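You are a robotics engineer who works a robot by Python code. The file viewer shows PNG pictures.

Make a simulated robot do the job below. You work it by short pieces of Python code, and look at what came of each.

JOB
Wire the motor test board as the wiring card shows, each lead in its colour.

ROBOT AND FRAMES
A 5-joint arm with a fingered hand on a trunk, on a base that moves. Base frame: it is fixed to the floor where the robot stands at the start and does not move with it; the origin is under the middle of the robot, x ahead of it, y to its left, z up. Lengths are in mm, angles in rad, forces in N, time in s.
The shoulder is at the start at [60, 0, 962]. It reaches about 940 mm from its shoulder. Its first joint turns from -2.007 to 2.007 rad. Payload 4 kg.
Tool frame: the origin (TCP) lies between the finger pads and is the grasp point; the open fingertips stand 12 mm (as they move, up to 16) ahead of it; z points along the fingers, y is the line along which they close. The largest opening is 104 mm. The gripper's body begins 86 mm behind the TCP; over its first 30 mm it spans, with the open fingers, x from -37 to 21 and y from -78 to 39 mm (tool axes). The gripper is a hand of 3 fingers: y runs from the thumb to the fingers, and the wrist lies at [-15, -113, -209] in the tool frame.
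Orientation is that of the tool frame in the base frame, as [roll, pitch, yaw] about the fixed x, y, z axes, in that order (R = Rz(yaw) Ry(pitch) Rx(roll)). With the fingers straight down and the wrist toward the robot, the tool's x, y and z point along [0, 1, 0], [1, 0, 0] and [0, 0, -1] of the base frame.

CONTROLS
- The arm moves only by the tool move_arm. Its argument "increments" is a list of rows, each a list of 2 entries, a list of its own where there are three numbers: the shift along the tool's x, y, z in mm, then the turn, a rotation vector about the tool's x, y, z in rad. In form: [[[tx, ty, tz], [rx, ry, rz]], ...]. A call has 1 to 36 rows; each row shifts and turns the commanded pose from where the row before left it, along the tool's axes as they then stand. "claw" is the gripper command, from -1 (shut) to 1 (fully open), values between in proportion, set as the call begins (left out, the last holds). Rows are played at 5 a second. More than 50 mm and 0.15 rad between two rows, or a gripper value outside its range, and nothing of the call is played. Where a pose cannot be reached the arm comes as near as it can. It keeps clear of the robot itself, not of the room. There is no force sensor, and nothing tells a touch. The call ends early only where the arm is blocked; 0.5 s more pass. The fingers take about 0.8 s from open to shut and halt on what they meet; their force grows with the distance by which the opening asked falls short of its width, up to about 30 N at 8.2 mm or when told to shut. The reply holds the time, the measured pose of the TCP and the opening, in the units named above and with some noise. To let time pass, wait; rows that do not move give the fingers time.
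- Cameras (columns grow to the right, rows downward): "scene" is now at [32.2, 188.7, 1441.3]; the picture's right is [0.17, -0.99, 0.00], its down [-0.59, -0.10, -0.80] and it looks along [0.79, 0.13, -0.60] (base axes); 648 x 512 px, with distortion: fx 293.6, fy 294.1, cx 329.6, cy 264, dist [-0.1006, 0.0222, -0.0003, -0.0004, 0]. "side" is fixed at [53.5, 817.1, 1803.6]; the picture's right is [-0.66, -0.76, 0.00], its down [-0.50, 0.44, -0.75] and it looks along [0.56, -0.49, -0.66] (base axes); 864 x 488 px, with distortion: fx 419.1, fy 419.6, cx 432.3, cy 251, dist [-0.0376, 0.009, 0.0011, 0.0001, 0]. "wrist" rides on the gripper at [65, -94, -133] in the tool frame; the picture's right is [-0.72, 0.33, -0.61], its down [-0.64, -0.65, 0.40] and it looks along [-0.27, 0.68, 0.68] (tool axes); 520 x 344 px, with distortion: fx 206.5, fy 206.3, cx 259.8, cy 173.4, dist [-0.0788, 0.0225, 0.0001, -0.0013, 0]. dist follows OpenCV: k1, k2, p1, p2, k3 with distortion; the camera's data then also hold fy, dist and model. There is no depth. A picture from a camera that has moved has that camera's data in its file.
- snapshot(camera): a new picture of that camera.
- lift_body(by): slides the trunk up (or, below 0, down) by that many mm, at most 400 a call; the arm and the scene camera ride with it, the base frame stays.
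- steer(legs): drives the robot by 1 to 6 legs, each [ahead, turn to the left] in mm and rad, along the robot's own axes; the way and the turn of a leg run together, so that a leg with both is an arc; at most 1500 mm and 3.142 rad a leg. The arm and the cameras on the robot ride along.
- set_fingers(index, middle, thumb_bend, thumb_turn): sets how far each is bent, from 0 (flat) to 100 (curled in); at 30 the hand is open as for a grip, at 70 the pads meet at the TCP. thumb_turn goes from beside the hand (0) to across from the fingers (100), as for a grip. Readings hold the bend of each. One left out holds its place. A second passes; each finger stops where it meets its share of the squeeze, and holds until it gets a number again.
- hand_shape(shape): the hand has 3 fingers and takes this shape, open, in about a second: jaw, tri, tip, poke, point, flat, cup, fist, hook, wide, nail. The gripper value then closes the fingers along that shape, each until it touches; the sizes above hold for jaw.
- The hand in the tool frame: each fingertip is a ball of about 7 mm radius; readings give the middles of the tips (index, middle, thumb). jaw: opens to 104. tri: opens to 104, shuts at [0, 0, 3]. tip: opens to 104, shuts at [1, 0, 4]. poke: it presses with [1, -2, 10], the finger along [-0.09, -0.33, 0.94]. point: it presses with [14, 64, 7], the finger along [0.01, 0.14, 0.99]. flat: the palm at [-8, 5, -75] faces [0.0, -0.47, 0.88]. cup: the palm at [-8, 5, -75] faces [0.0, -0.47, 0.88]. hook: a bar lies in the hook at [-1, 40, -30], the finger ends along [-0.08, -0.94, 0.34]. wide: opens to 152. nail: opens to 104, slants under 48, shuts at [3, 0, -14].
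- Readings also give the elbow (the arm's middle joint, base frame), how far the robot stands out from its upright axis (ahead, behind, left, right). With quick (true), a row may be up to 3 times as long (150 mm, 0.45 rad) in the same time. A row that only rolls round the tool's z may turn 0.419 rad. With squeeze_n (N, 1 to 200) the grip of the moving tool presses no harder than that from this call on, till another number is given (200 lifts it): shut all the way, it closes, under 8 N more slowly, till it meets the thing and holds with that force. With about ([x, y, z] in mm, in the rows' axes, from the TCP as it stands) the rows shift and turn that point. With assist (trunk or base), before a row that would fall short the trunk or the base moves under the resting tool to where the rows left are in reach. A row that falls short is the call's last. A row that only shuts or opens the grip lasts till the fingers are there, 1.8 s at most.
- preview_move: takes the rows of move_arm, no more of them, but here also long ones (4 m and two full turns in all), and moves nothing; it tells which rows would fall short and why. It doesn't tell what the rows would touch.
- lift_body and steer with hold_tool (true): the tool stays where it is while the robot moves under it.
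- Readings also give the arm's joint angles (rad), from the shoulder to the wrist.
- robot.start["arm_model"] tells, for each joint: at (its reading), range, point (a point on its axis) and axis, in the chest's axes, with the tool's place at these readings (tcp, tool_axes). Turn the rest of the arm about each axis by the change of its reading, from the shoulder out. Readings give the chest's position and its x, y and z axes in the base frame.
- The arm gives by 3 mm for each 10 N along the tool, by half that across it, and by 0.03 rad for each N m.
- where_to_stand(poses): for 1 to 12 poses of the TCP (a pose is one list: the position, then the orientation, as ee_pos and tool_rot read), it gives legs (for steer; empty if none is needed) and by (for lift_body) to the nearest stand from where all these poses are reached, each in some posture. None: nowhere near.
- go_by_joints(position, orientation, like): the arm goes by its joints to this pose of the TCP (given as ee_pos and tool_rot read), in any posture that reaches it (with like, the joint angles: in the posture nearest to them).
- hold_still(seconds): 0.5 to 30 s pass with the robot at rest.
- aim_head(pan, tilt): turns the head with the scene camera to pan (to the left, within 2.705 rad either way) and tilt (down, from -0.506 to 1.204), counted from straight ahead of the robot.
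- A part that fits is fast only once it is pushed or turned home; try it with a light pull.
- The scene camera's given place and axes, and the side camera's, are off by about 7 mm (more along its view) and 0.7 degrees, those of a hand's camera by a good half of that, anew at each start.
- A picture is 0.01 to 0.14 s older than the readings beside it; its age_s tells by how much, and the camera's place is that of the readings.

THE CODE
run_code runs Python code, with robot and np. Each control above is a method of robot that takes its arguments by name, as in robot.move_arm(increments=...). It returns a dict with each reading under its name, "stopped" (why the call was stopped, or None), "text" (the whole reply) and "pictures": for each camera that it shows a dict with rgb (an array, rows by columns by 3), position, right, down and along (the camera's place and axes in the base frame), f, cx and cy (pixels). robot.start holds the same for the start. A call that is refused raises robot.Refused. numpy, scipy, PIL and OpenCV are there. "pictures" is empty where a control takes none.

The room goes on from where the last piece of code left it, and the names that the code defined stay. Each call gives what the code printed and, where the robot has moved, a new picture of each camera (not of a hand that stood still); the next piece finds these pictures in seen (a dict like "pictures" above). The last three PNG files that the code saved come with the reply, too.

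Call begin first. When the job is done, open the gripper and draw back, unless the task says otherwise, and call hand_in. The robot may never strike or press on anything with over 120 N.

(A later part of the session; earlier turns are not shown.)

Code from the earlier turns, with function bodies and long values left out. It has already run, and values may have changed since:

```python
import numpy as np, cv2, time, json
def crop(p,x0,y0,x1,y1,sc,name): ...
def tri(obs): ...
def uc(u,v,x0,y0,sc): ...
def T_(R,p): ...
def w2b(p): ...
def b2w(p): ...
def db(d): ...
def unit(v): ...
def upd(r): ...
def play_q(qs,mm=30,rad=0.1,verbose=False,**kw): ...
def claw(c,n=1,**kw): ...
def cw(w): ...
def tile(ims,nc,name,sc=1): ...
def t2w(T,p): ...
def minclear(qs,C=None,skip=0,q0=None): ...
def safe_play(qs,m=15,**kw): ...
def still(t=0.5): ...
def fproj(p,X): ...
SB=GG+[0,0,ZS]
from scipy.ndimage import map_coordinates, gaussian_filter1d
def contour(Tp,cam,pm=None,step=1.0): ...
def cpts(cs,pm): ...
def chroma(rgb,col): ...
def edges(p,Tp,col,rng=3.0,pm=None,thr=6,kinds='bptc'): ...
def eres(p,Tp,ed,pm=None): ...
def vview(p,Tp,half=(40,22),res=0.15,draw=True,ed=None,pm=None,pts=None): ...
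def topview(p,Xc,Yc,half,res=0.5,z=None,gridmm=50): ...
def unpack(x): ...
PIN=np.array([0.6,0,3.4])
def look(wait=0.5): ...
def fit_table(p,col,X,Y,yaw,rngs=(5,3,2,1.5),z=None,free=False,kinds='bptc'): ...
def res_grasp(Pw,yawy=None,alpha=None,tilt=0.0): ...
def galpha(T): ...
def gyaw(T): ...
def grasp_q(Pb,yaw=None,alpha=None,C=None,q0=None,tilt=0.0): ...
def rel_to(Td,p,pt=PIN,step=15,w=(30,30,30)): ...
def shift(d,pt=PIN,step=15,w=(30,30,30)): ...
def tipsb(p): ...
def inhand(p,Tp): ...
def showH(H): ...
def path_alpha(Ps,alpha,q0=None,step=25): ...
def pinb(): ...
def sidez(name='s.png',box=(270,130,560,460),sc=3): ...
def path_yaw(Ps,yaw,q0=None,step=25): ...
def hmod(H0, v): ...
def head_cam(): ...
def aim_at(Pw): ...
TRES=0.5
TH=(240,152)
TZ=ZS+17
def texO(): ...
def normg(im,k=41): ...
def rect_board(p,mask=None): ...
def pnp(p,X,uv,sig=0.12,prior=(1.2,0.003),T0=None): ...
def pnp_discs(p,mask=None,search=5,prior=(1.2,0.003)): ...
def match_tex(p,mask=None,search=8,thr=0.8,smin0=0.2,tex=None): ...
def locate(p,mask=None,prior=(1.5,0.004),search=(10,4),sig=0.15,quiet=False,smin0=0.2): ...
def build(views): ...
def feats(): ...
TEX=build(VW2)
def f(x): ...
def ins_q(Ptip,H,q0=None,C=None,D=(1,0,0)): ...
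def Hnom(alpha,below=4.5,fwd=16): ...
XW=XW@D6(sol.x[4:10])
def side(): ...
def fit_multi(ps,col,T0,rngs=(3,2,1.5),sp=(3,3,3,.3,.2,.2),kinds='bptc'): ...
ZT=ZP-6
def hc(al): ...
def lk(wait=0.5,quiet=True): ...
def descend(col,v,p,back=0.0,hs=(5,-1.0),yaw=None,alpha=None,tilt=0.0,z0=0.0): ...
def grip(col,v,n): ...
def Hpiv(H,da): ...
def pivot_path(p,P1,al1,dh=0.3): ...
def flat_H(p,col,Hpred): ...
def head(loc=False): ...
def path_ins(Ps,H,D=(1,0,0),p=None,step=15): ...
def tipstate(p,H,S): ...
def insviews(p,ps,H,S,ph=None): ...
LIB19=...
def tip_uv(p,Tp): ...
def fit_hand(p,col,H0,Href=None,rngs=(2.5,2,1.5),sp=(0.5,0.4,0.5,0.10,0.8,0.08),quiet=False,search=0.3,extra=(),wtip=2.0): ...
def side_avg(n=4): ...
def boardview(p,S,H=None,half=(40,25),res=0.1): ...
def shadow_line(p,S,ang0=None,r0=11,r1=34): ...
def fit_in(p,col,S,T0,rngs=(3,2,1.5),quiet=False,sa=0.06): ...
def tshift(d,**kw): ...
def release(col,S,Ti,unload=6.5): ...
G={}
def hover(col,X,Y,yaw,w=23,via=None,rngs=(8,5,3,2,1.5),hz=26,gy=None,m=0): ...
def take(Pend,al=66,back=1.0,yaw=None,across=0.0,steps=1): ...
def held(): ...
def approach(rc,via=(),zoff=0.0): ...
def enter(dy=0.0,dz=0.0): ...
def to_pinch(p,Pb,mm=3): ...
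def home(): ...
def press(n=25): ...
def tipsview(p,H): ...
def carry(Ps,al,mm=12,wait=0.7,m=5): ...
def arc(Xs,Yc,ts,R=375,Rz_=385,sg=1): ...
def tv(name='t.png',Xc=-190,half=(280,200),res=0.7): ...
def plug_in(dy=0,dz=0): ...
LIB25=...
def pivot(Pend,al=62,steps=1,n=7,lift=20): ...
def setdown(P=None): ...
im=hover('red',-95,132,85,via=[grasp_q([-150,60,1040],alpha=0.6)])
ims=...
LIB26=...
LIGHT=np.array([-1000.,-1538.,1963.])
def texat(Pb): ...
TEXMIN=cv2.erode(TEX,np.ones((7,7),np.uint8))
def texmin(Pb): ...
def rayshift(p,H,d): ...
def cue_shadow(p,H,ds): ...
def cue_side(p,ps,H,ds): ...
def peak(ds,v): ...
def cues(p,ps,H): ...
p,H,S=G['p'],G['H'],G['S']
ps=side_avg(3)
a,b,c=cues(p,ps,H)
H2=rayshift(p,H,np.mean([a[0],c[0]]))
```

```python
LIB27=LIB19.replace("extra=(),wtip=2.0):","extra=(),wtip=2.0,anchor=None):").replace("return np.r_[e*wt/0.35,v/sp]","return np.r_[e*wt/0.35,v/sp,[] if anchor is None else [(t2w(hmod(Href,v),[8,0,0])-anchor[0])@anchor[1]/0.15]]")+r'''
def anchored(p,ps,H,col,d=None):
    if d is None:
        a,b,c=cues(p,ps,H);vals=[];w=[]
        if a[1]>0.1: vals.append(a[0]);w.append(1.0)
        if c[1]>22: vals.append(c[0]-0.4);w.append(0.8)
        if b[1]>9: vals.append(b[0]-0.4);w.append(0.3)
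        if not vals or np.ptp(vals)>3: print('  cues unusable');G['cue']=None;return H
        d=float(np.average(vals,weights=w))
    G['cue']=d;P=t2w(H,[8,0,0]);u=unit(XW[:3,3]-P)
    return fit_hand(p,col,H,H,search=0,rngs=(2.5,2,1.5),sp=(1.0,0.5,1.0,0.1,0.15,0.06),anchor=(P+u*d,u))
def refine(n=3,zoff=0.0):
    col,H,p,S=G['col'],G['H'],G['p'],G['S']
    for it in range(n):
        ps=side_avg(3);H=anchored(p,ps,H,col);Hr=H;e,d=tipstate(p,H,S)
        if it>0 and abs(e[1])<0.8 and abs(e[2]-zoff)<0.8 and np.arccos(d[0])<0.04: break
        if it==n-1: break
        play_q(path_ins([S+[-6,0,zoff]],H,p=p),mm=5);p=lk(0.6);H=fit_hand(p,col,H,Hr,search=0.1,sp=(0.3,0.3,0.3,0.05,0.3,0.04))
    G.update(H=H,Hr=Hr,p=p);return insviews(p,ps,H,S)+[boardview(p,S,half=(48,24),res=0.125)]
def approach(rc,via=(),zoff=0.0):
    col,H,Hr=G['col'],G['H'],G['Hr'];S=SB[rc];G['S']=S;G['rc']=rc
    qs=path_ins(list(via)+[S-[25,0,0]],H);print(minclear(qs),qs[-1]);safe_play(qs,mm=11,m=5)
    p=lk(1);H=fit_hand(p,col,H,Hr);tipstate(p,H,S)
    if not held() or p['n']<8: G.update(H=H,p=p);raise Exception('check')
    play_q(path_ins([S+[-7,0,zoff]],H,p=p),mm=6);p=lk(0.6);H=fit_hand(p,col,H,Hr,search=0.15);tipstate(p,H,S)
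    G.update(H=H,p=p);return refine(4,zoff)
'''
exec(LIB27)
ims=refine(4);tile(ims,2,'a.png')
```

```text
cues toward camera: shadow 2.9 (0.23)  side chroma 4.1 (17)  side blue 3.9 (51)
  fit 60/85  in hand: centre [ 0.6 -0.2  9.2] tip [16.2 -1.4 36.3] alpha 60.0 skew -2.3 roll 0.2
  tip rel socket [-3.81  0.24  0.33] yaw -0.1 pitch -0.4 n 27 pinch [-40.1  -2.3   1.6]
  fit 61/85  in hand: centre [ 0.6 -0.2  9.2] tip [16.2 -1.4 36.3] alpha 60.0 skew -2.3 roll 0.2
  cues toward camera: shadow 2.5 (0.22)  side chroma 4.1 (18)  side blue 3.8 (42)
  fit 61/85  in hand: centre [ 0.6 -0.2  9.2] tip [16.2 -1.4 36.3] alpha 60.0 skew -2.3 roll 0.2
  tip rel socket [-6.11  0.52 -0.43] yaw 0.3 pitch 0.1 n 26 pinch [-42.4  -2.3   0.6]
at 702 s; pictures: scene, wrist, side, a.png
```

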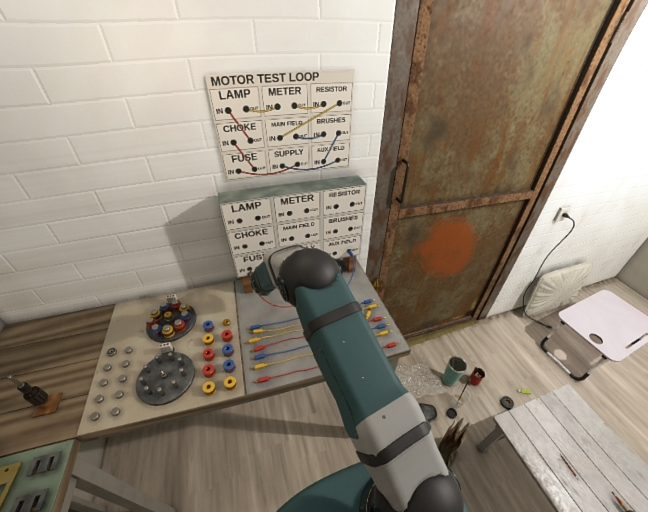

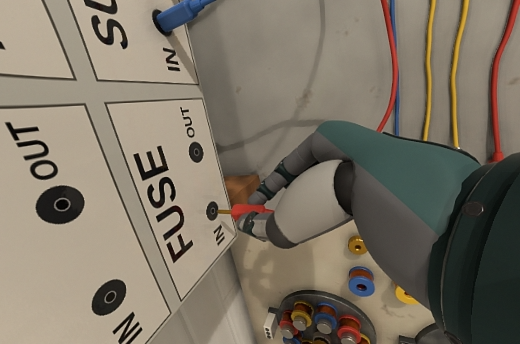

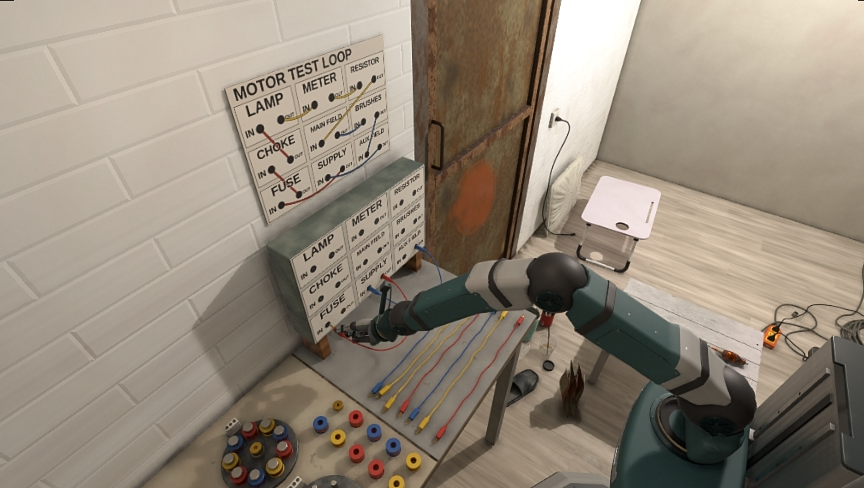

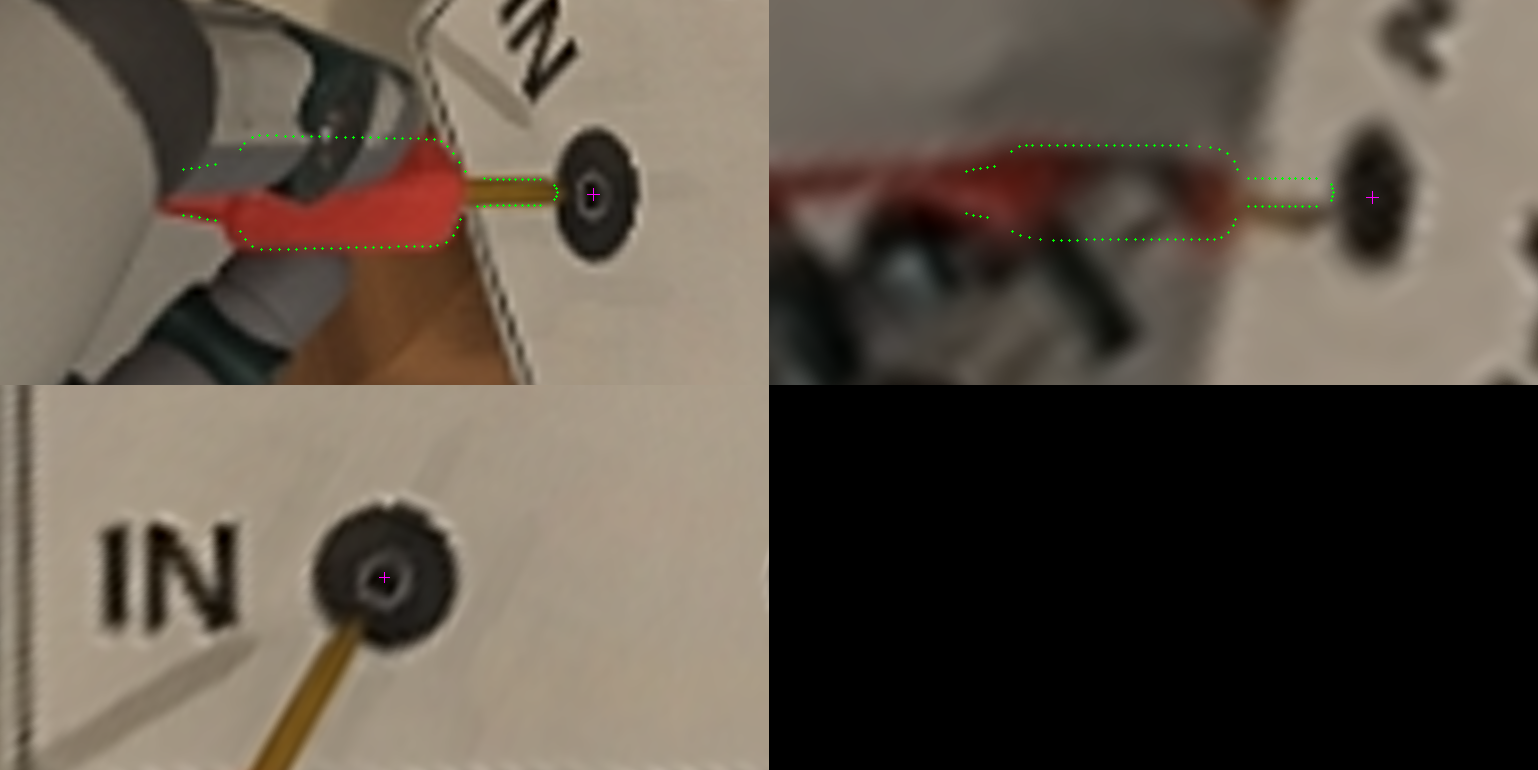

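```python
import scipy.optimize as _so
def least_squares(f,x0,bounds=None,**kw):
    x0=np.array(x0,float)
    if bounds is not None: return _so.least_squares(f,x0,bounds=bounds,**kw)
    s_=_so.least_squares(lambda d:f(x0+d),np.zeros(len(x0)),**kw);s_.x=x0+s_.x;return s_
ims=refine(4);tile(ims,2,'a.png')
```

```text
cues toward camera: shadow 2.5 (0.22)  side chroma 4.1 (18)  side blue 3.8 (42)
  fit 65/88  in hand: centre [ 0.3 -0.7  7.2] tip [17.2 -3.1 33.4] alpha 57.2 skew -4.5 roll 1.9
  tip rel socket [-8.01 -0.91  2.04] yaw -1.5 pitch 3.2 n 26 pinch [-42.4  -2.3   0.6]
  fit 64/87  in hand: centre [ 0.3 -0.7  7.2] tip [17.2 -3.1 33.5] alpha 57.3 skew -4.3 roll 2.2
  cues toward camera: shadow -0.1 (0.20)  side chroma 1.3 (19)  side blue 1.0 (46)
  fit 66/89  in hand: centre [ 0.4 -0.9  7. ] tip [17.2 -3.2 33.2] alpha 57.4 skew -4.3 roll 3.2
  tip rel socket [-6.26 -0.44  0.88] yaw -0.2 pitch -0.4 n 33 pinch [-40.5  -2.5   1.3]
  fit 63/87  in hand: centre [ 0.6 -0.8  7.1] tip [17.8 -2.1 33.2] alpha 56.7 skew -2.4 roll 3.0
  cues toward camera: shadow -0.8 (0.21)  side chroma 0.5 (15)  side blue 0.5 (44)
  fit 64/87  in hand: centre [ 0.8 -0.9  7.2] tip [17.6 -1.9 33.6] alpha 57.6 skew -1.7 roll 3.5
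  tip rel socket [-5.81 -0.59 -1.02] yaw -0.6 pitch -2.2 n 25 pinch [-40.4  -2.2   0.3]
  fit 62/85  in hand: centre [ 0.9 -0.9  7.2] tip [17.5 -1.6 33.7] alpha 57.9 skew -1.2 roll 3.7
  cues toward camera: shadow -0.1 (0.22)  side chroma 1.1 (18)  side blue 0.9 (47)
  fit 62/85  in hand: centre [ 0.9 -1.1  7. ] tip [17.5 -1.7 33.5] alpha 58.0 skew -1.1 roll 4.3
  tip rel socket [-5.74 -0.01 -0.49] yaw 0.1 pitch -0.9 n 28 pinch [-40.3  -1.9  -0.2]
at 705 s; pictures: scene, wrist, side, a.png
```

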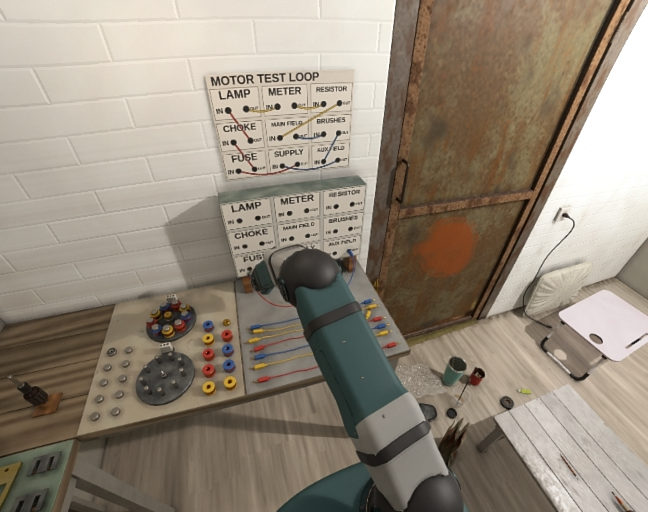

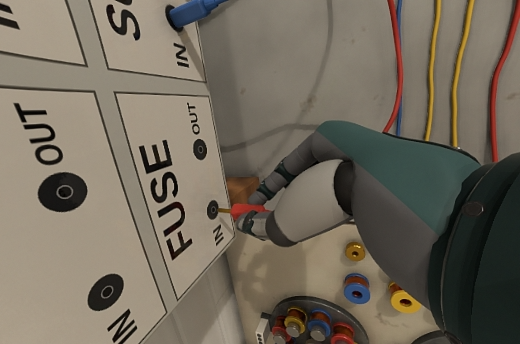

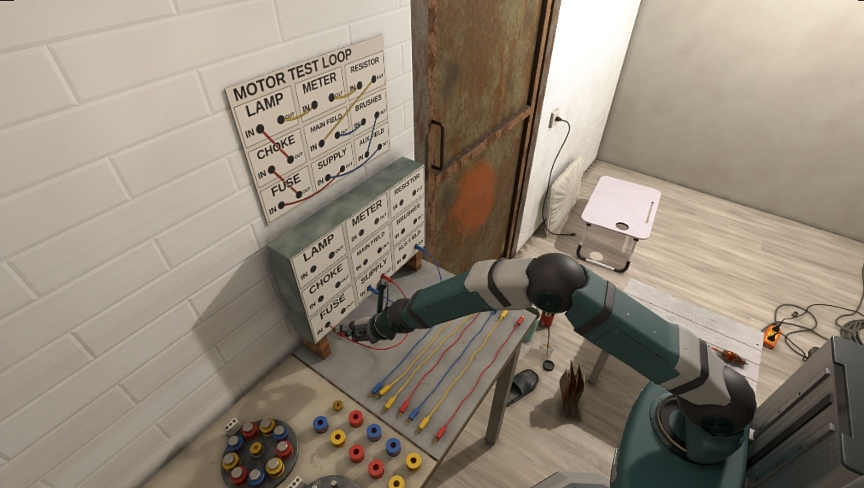

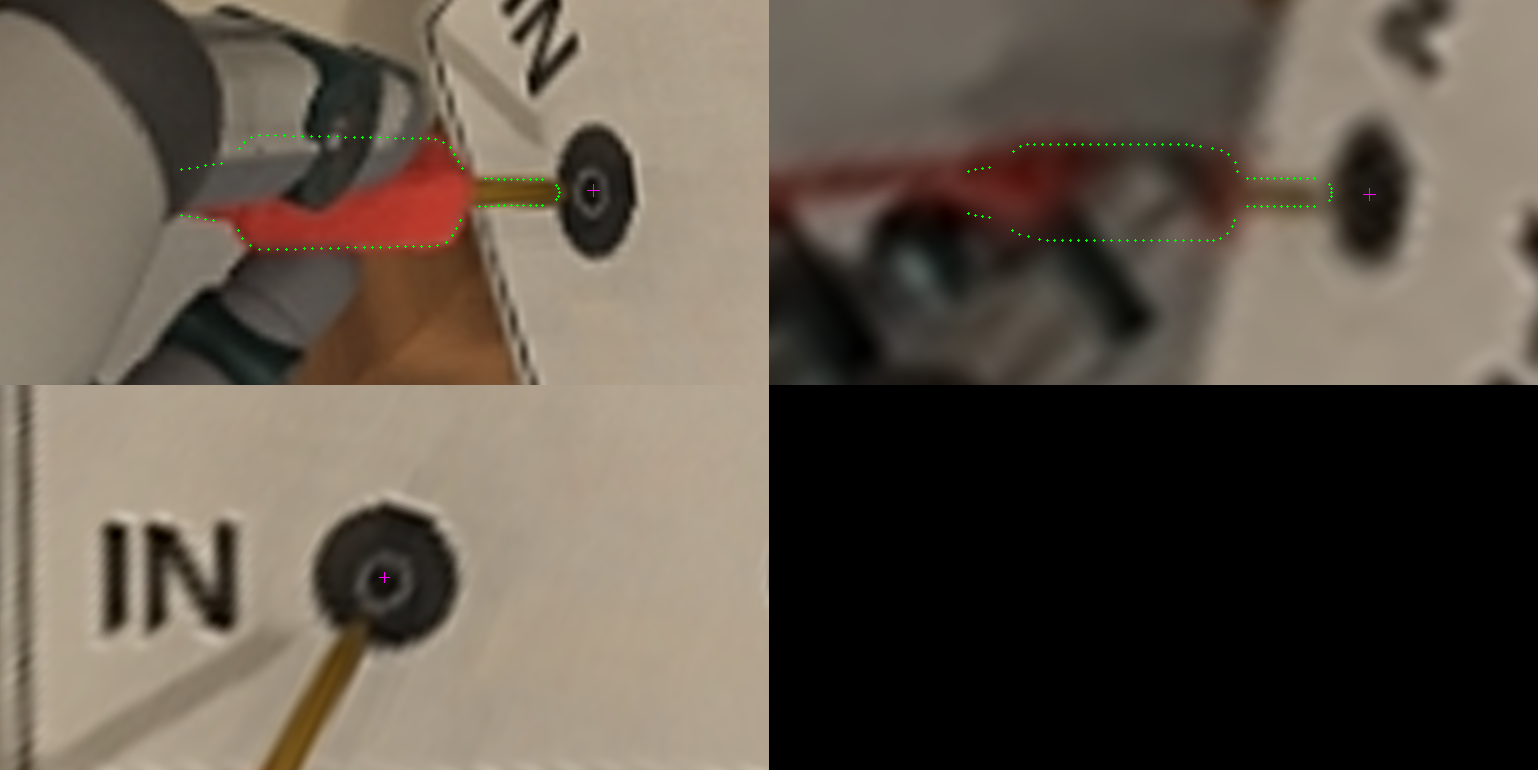

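```python
LIB28=r'''
def refit_lat(p,H):
    P=t2w(H,[8,0,0]);u=unit(XW[:3,3]-P)
    return fit_hand(p,G['col'],H,H,search=0,rngs=(2,1.5),sp=(0.2,0.2,0.2,0.04,0.04,0.04),anchor=(P,u),wtip=0.3,quiet=True)
def enter(dy=0.0,dz=0.0):
    col,H,p,S=G['col'],G['H'],G['p'],G['S'];ims=[]
    play_q(path_ins([S+[-1.8,dy,dz]],H,p=p),mm=3);p=lk();H=refit_lat(p,H);e,d=tipstate(p,H,S)
    for k in range(2):
        if abs(e[1]-dy)>0.8 or abs(e[2]-dz)>0.8:
            play_q(shift([0,0.8*(dy-e[1]),0.8*(dz-e[2])]));p=lk();H=refit_lat(p,H);e,d=tipstate(p,H,S)
    ims.append(boardview(p,S,half=(40,22),res=0.15))
    play_q(shift([4-e[0],0,0]),mm=2);p=lk();tipstate(p,H,S);vv,Ti=fit_in(p,col,S,p['Tt']@H);ims+=[boardview(p,S,half=(40,22),res=0.15),vview(p,Ti)]
    G.update(p=p,Ti=Ti,vv=vv,H=H);return ims
'''
exec(LIB28)
plug_in();tv()
```

```text
tip rel socket [-2.78 -0.37  0.34] yaw -0.1 pitch 0.3 n 31 pinch [-37.4  -2.2  -0.1]
  tip rel socket [ 4.18 -0.37  0.65] yaw -0.1 pitch 0.3 n 21 pinch [-30.4  -2.1   0.2]
  in socket: gap 12.4 yaw -0.2 pitch 0.0 roll 70 off [-0.1 -0. ] inl 51 pinch [-30.4  -2.1   0.2]
  in socket: gap 11.7 yaw 1.5 pitch 0.7 roll 69 off [-0.3 -0.1] inl 49 pinch [-28.7  -2.7  -0.7]
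Traceback (most recent call last):
  File "code69", line 17, in <module>
    plug_in();tv()
    ~~~~~~~^^
  File "code64", line 5, in plug_in
    claw(-1,squeeze_n=11);ims=home();tile(ims,2,'b.png');print('HOME',G['rc'])
                              ~~~~^^
Exception: not in far enough
at 710 s; pictures: scene, wrist, side, a.png
```

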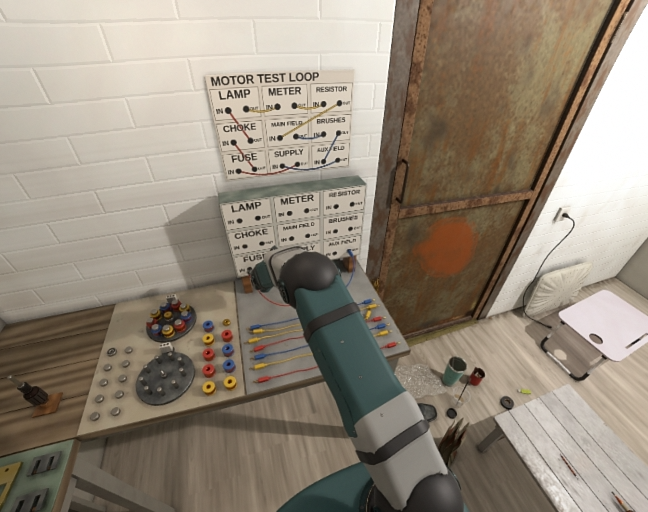

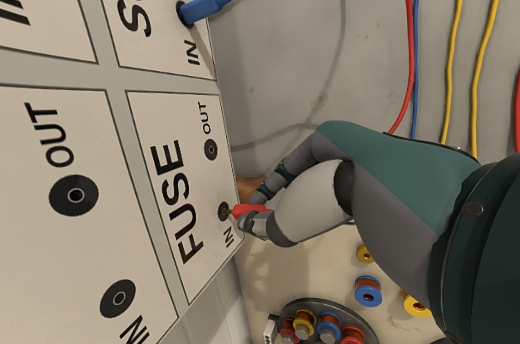

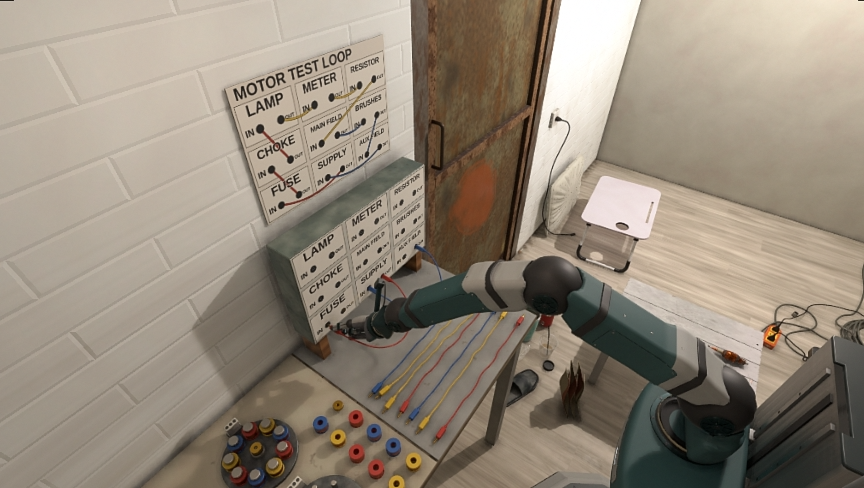

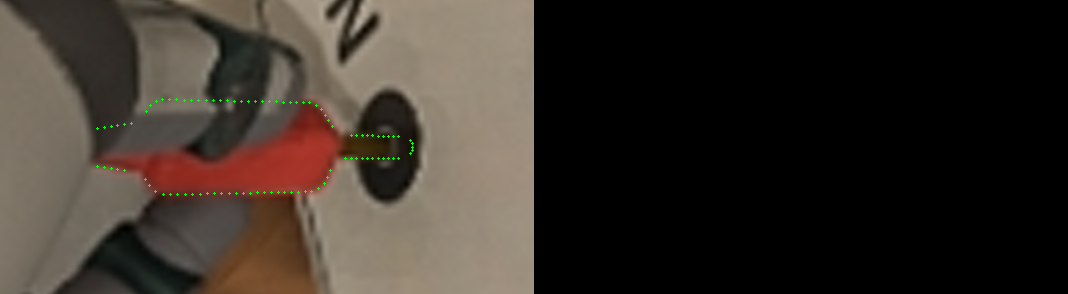

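```python
LIB29=r'''
def home():
    col,H,p,S,Ti,vv=[G[k] for k in ('col','H','p','S','Ti','vv')];ims=[];x0=w2b(t2w(p['Tt'],PIN))[0];g00=vv[0];cmd=0
    for k in range(5):
        g0=vv[0];Hc=inhand(p,Ti);st=min(3.5,g0-4.5);cmd+=st;play_q(shift([st,0,0]),mm=2);p=lk();vv,Ti=fit_in(p,col,S,p['Tt']@Hc);G.update(p=p,Ti=Ti,vv=vv)
        adv=w2b(t2w(p['Tt'],PIN))[0]-x0;lag=cmd-adv;slip=adv-(g00-vv[0])
        if vv[0]<7.8 or lag>5.5 or slip>4.5: break
    print('  lag %.1f slip %.1f'%(lag,slip));ims.append(vview(p,Ti))
    if vv[0]>10: tile(ims,2,'a.png');raise Exception('not in far enough')
    play_q(shift([-max(1.5,lag),0,0]),mm=2);claw(cw(19),n=2);p=lk(0.8);vv,Ti=fit_in(p,col,S,Ti)
    to_pinch(p,S+[-vv[0]-22,0,-0.3]);p=lk();vv,Ti=fit_in(p,col,S,Ti);ims.append(vview(p,Ti));e=w2b(t2w(p['Tt'],PIN))-S
    if np.hypot(e[1],e[2]+0.3)>1.2: to_pinch(p,S+[-vv[0]-22,0,-0.3]);p=lk();vv,Ti=fit_in(p,col,S,Ti)
    G.update(p=p,Ti=Ti,vv=vv);return ims+press()
'''
exec(LIB29)
ims=home();tile(ims,2,'b.png');tv()
```

```text
in socket: gap 7.4 yaw 1.4 pitch 1.2 roll 68 off [-0.3 -0.1] inl 41 pinch [-24.2  -2.7  -0.8]
  lag -1.0 slip 0.1
  in socket: gap 7.2 yaw 1.4 pitch 1.1 roll 68 off [-0.2 -0.1] inl 46 pinch [-24.5  -2.4  -0.9]
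  in socket: gap 7.6 yaw 1.4 pitch 0.5 roll 69 off [-0.2  0. ] inl 62 pinch [-29.   -0.1  -0.2]
  in socket: gap 7.2 yaw 0.0 pitch -0.6 roll 70 off [-0.  0.] inl 45 pinch [-29.2  -0.6  -1.2]
  in socket: gap 5.4 yaw 0.1 pitch -0.3 roll 71 off [-0.1  0. ] inl 42 pinch [-27.   -0.9  -1.1]
  in socket: gap 4.4 yaw 1.6 pitch 0.6 roll 68 off [-0.2 -0. ] inl 40 pinch [-25.4  -1.9  -1.6]
  in socket: gap 0.1 yaw 0.3 pitch 0.1 roll 68 off [-0.1 -0. ] inl 39 pinch [-21.5  -1.2  -0.9]
  lag 3.3 [[0.4, 9.2, 3.8], [-8.4, -2.6, -57.5], [0.1, -11.6, 3.0]]
  in socket: gap 0.4 yaw 0.3 pitch -0.4 roll 69 off [-0.1  0. ] inl 59 pinch [-22.3  -0.7  -0.1]
at 731 s; pictures: scene, wrist, side, b.png, t.png
```

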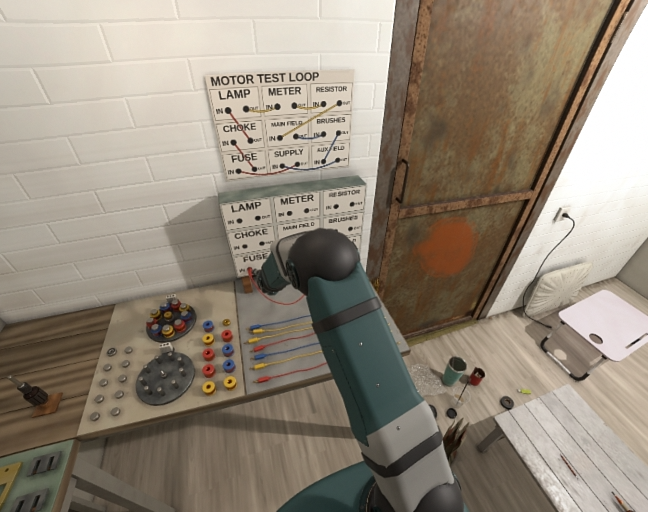

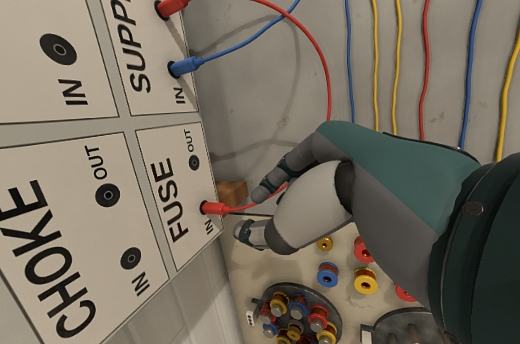

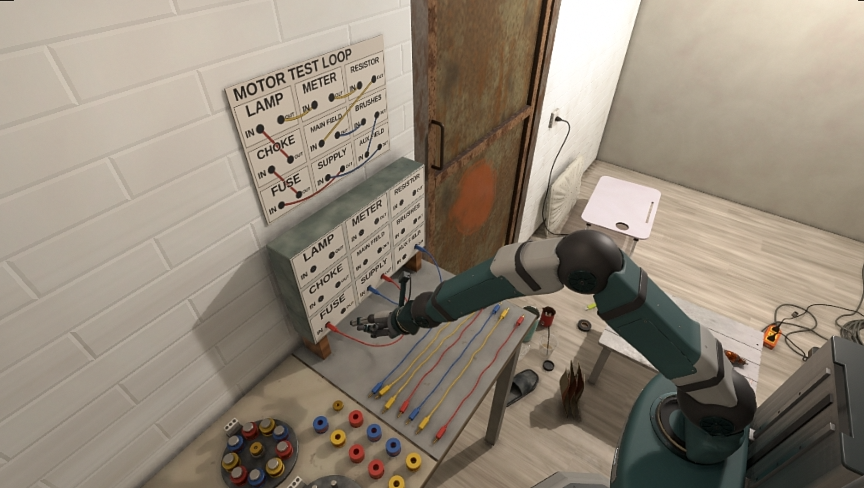

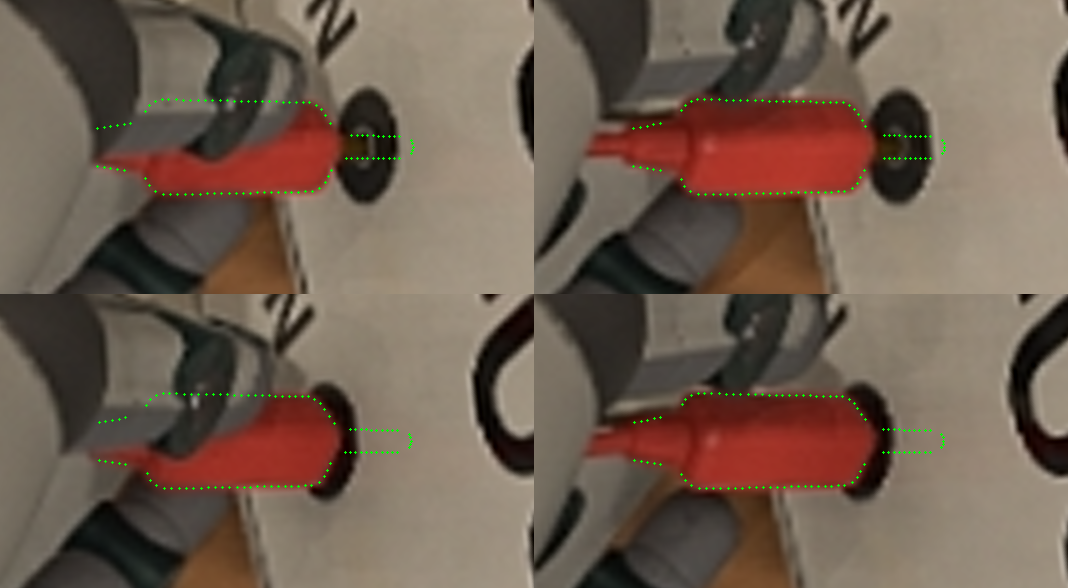

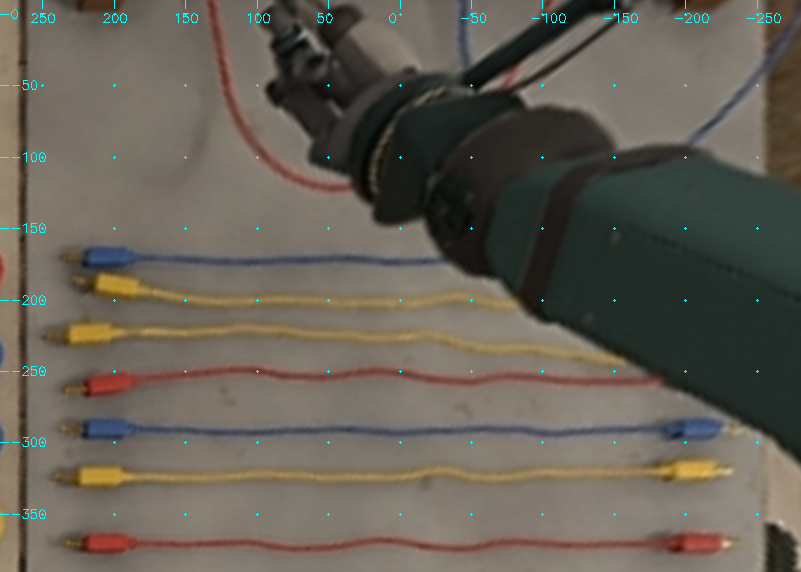

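```python
play_q(shift([-30,0,40]))
im=hover('yellow',-223,217,90,w=21,via=[grasp_q([-200,190,1020],alpha=0.5)])
ims=[im]+take(None,back=0);claw(-1,squeeze_n=8);p=lk();G['Hr']=G['H']
play_q(shift([0,0,30]),mm=8);p=lk();G['H']=fit_hand(p,'yellow',G['H'],G['Hr']);ims.append(tipsview(p,G['H']));tile(ims,2,'a.png')
```

```text
alpha 13 {'board': (110.7, 'idx'), 'wall': (195.7, 'idx'), 'table': (27.8, 'idx'), 'spools': (53.0, 'idx'), 'feet': (151.4, 'idx')}
plug at [-222.8  218.9] yaw [94.6  0.   0. ] inl 70 / 107 med 0.08
plug at [-222.9  218.9] yaw [94.7  0.   0. ] inl 75 / 108 med 0.06
  n 20 pinch along -1.0 across -1.0 height 14.4 alpha 9.4 skew -0.2
plug at [-222.5  219.1] yaw [94.7  0.   0. ] inl 81 / 108 med 0.09
  n 19 pinch along 0.5 across -0.1 height 8.9 alpha 9.4 skew -0.2
  tips [1.0, 8.6, 4.7] [-0.4, -13.3, 2.8]
plug at [-223.5  219.1] yaw [96.8  0.   0. ] inl 68 / 105 med 0.06
  in hand: centre [-0.3 -1.3  6.5] tip [30.6 -2.6 11.6] alpha 9.5 skew -2.3 roll 0.1
  fit 64/94  in hand: centre [ 0.  -1.4  6.5] tip [31.  -3.4 10.6] alpha 7.5 skew -3.7 roll 1.8
  tips in plug frame: index [-14.9  -9.9   2.2] thumb [-15.2  12.1   3.3] dist 22.0 bend [66.0, 100.0, 68.0, 100.0]
at 746 s; pictures: scene, wrist, side, a.png
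```

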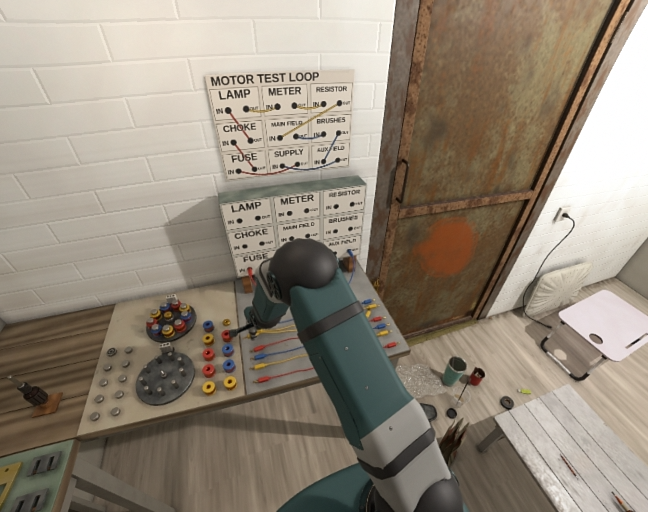

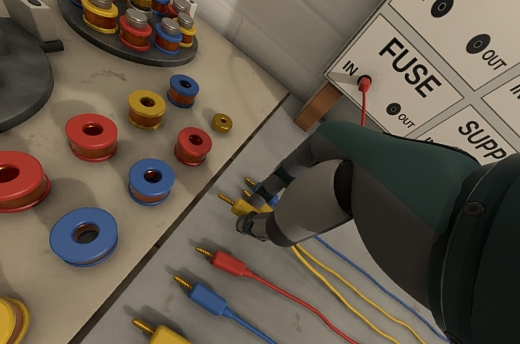

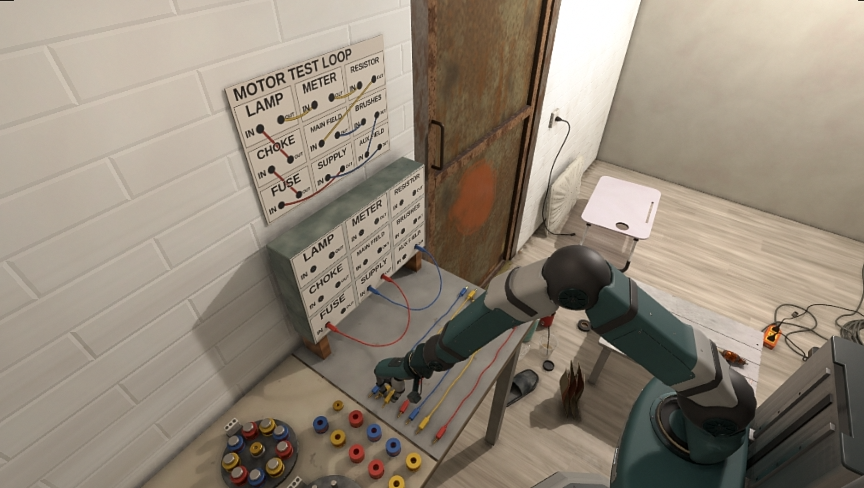

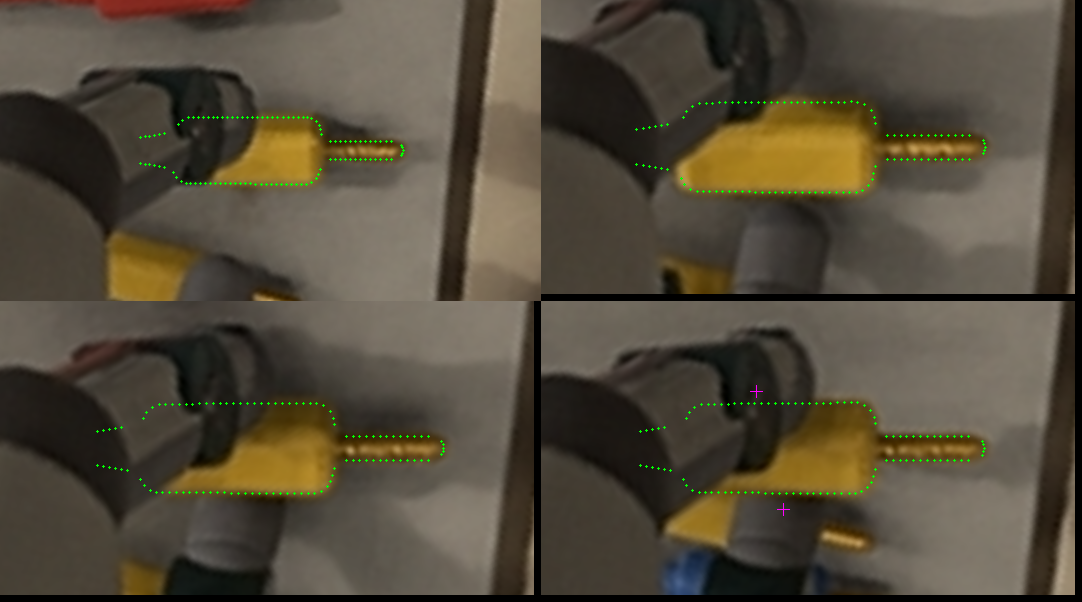

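```python
def carry_yaw(Ps,yaw,mm=12,wait=0.7,m=5):
    qs=path_yaw(Ps,np.radians(yaw));safe_play(qs,mm=mm,m=m);p=look(wait);H=fit_hand(p,G['col'],G['H'],G['Hr'],search=0.4);G.update(H=H,p=p)
    t=np.array(p['r']['fingertips'])[[0,2]];d=np.linalg.norm(t[0]-t[1]);print('  at',pinb().round(0),'tips dist %.1f'%d)
    if d<18: raise Exception('grip going')
    return vview(p,p['Tt']@H)
carry(arc((-228,-236),-165,[15,30,45,60,72],R=372,Rz_=380)+[[-236,-70,ZT+430]],10)
carry_yaw([[-346,-135,ZT+430]],90,mm=8,wait=4)
upd(robot.aim_head(pan=-0.45,tilt=0.9));ps=side();ph=head();crop(ps,440,200,560,400,5,'a.png');crop(ph,270,130,420,330,5,'b.png')
```

```text
fit 65/94  in hand: centre [ 0.3 -1.3  6.3] tip [31.3 -2.5  9.9] alpha 6.5 skew -2.3 roll 2.7
  at [-237.  -71. 1257.] tips dist 21.8
  fit 64/94  in hand: centre [-0.2 -1.4  6.6] tip [30.8 -2.6 10.6] alpha 7.4 skew -2.3 roll 1.4
  at [-347. -134. 1252.] tips dist 21.9
at 773 s; pictures: scene, wrist, side, a.png, b.png
```

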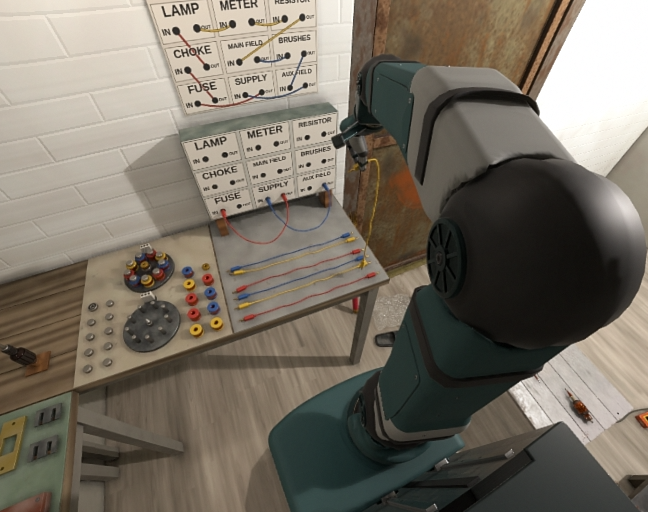

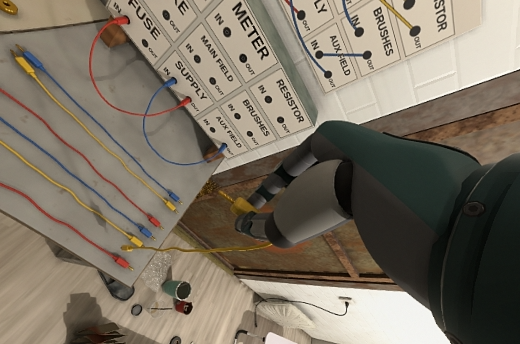

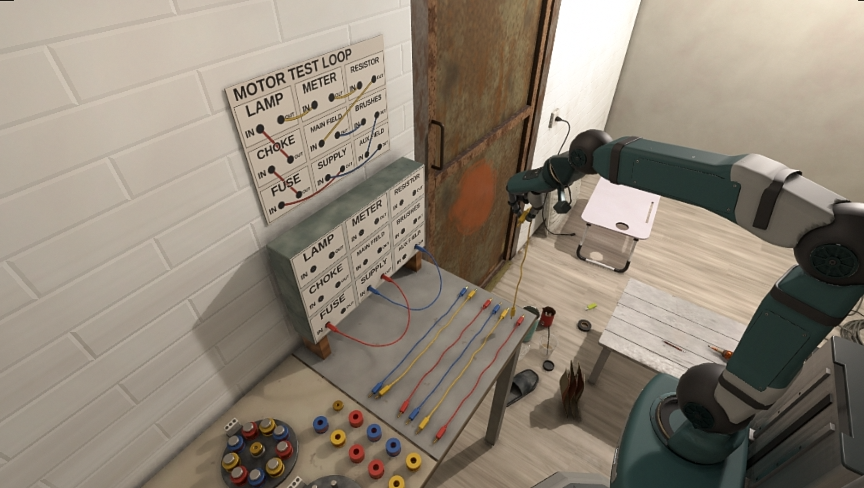

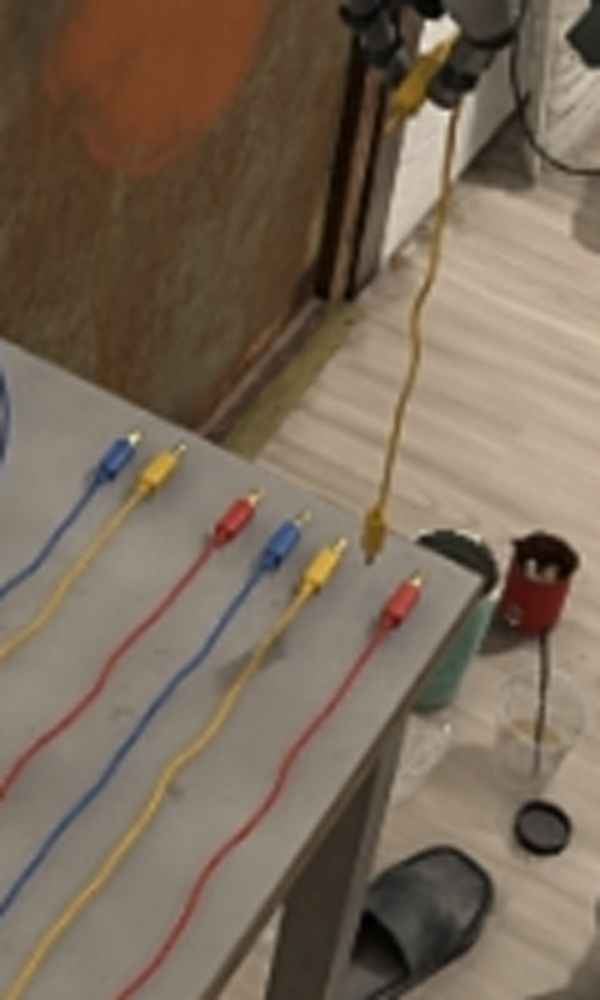

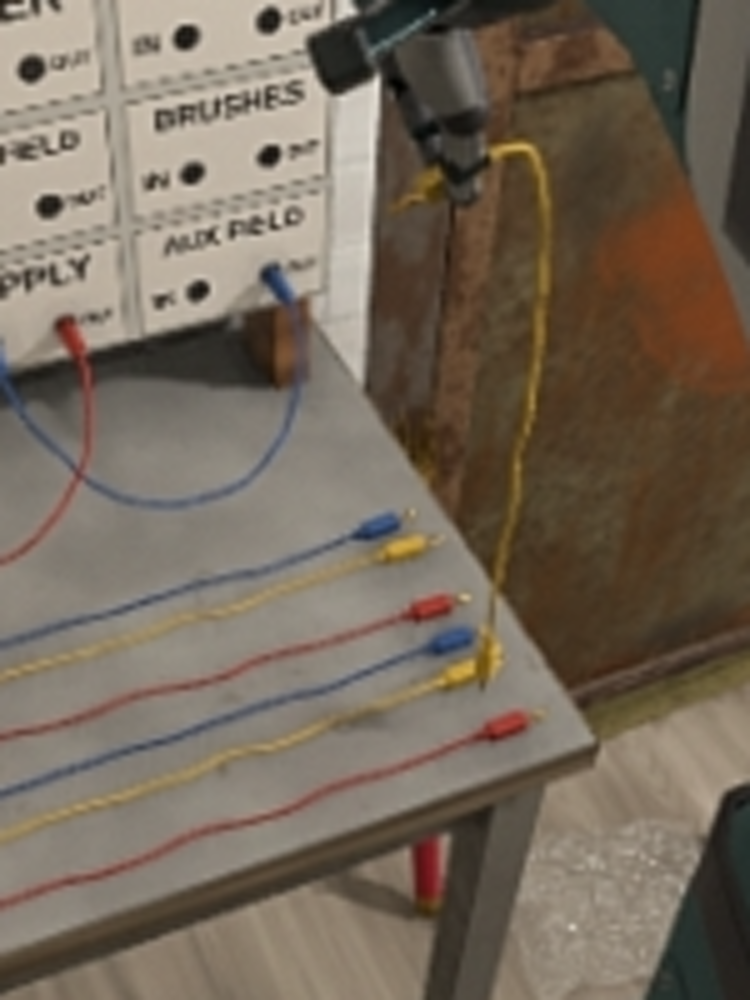

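```python
X,e=tri([(ps,uc(369,562,440,200,5)),(ph,uc(483,688,270,130,5))]);X=w2b(X);print(X,e,X-pinb())
dx=-346-X[0];P=pinb();zl=P[2]-(X[2]-ZT)
Ps=[[P[0]+dx*0.7,P[1]-228-X[1],P[2]-10],[P[0]+dx*0.7,P[1]-228-X[1]+8,zl-12]]
carry_yaw(Ps,90,mm=5,wait=0.5)
carry_yaw(arc((-346,-346),-195,[72,60,48,36],R=395,Rz_=375),90,mm=10);tv('a.png');sidez()
```

```text
[-350.755 -197.264  859.386] [np.float64(3.3436019843341214), np.float64(3.343601984333986)] [  -4.232  -63.389 -392.673]
  fit 62/93  in hand: centre [ 0.1 -1.1  6.4] tip [31.3 -2.4  8.5] alpha 3.8 skew -2.4 roll 0.5
  at [-344. -157. 1205.] tips dist 23.3
  fit 55/96  in hand: centre [-0.3 -1.1  6.1] tip [30.2 -1.8 13. ] alpha 12.7 skew -1.2 roll 1.4
  at [-345.  124. 1042.] tips dist 22.4
at 790 s; pictures: scene, wrist, side, a.png, s.png
```

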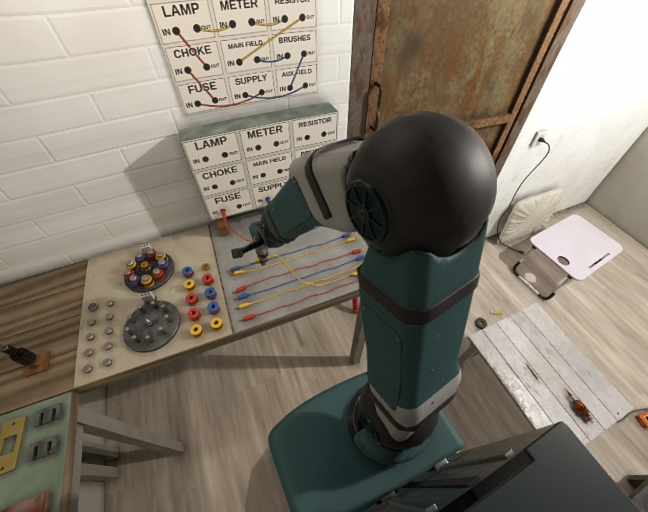

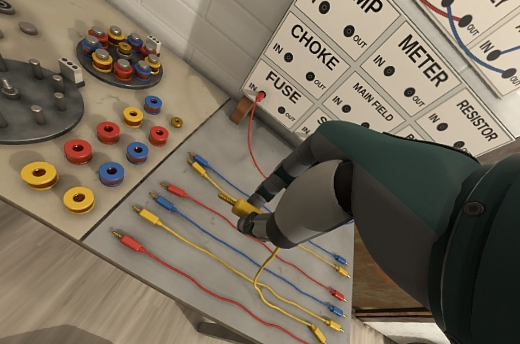

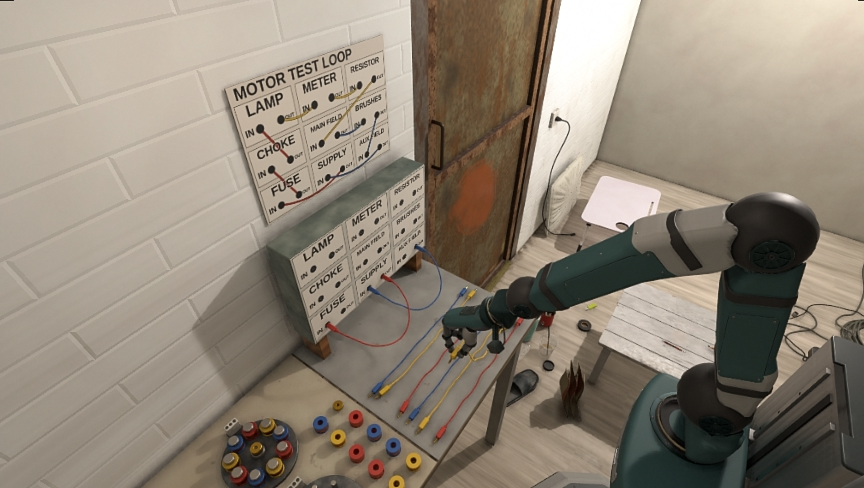

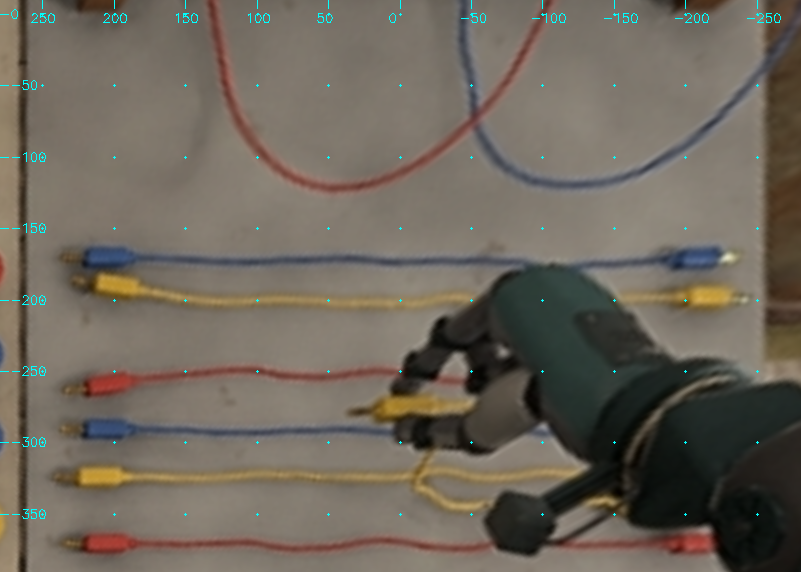

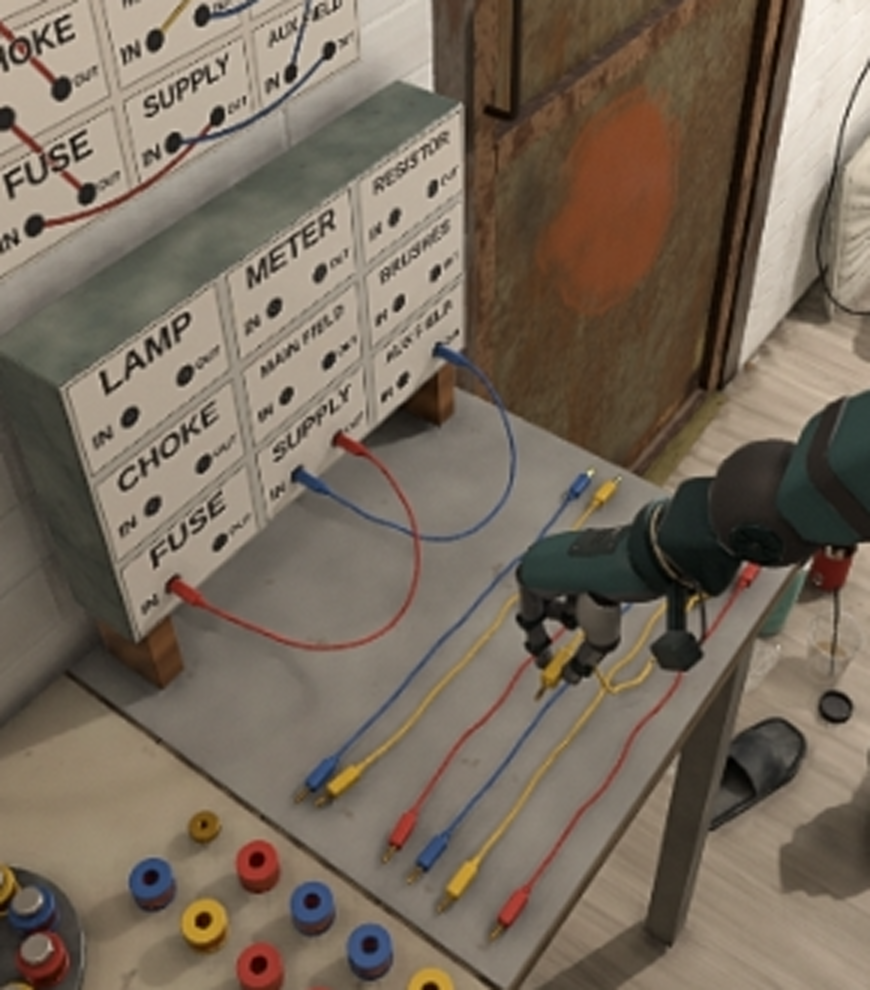

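```python
carry_yaw(arc((-346,-346),-170,[25,15,7],R=395,Rz_=375)+[[-346,224,ZT+35]],90,mm=10)
p=lk();to_pinch(p,[-346,224,ZT+19],mm=5);claw(cw(17),n=3,squeeze_n=6);still();play_q(shift([0,0,60]),mm=12)
im=hover('red',-259,203,95,w=21);tv('t.png');tile([im],1,'a.png')
```

```text
fit 60/94  in hand: centre [ 0.1 -1.4  6.4] tip [31.2 -2.4 10.2] alpha 7.0 skew -2.0 roll 2.3
  at [-348.  222.  860.] tips dist 22.4
alpha 9 {'board': (213.9, 'mmcp'), 'wall': (298.9, 'mmcp'), 'table': (27.8, 'idx'), 'spools': (61.1, 'idx'), 'feet': (218.2, 'mmcp')}
plug at [-258.3  205.5] yaw [98.9  0.   0. ] inl 85 / 107 med 0.11
at 806 s; pictures: scene, wrist, side, t.png, a.png
```

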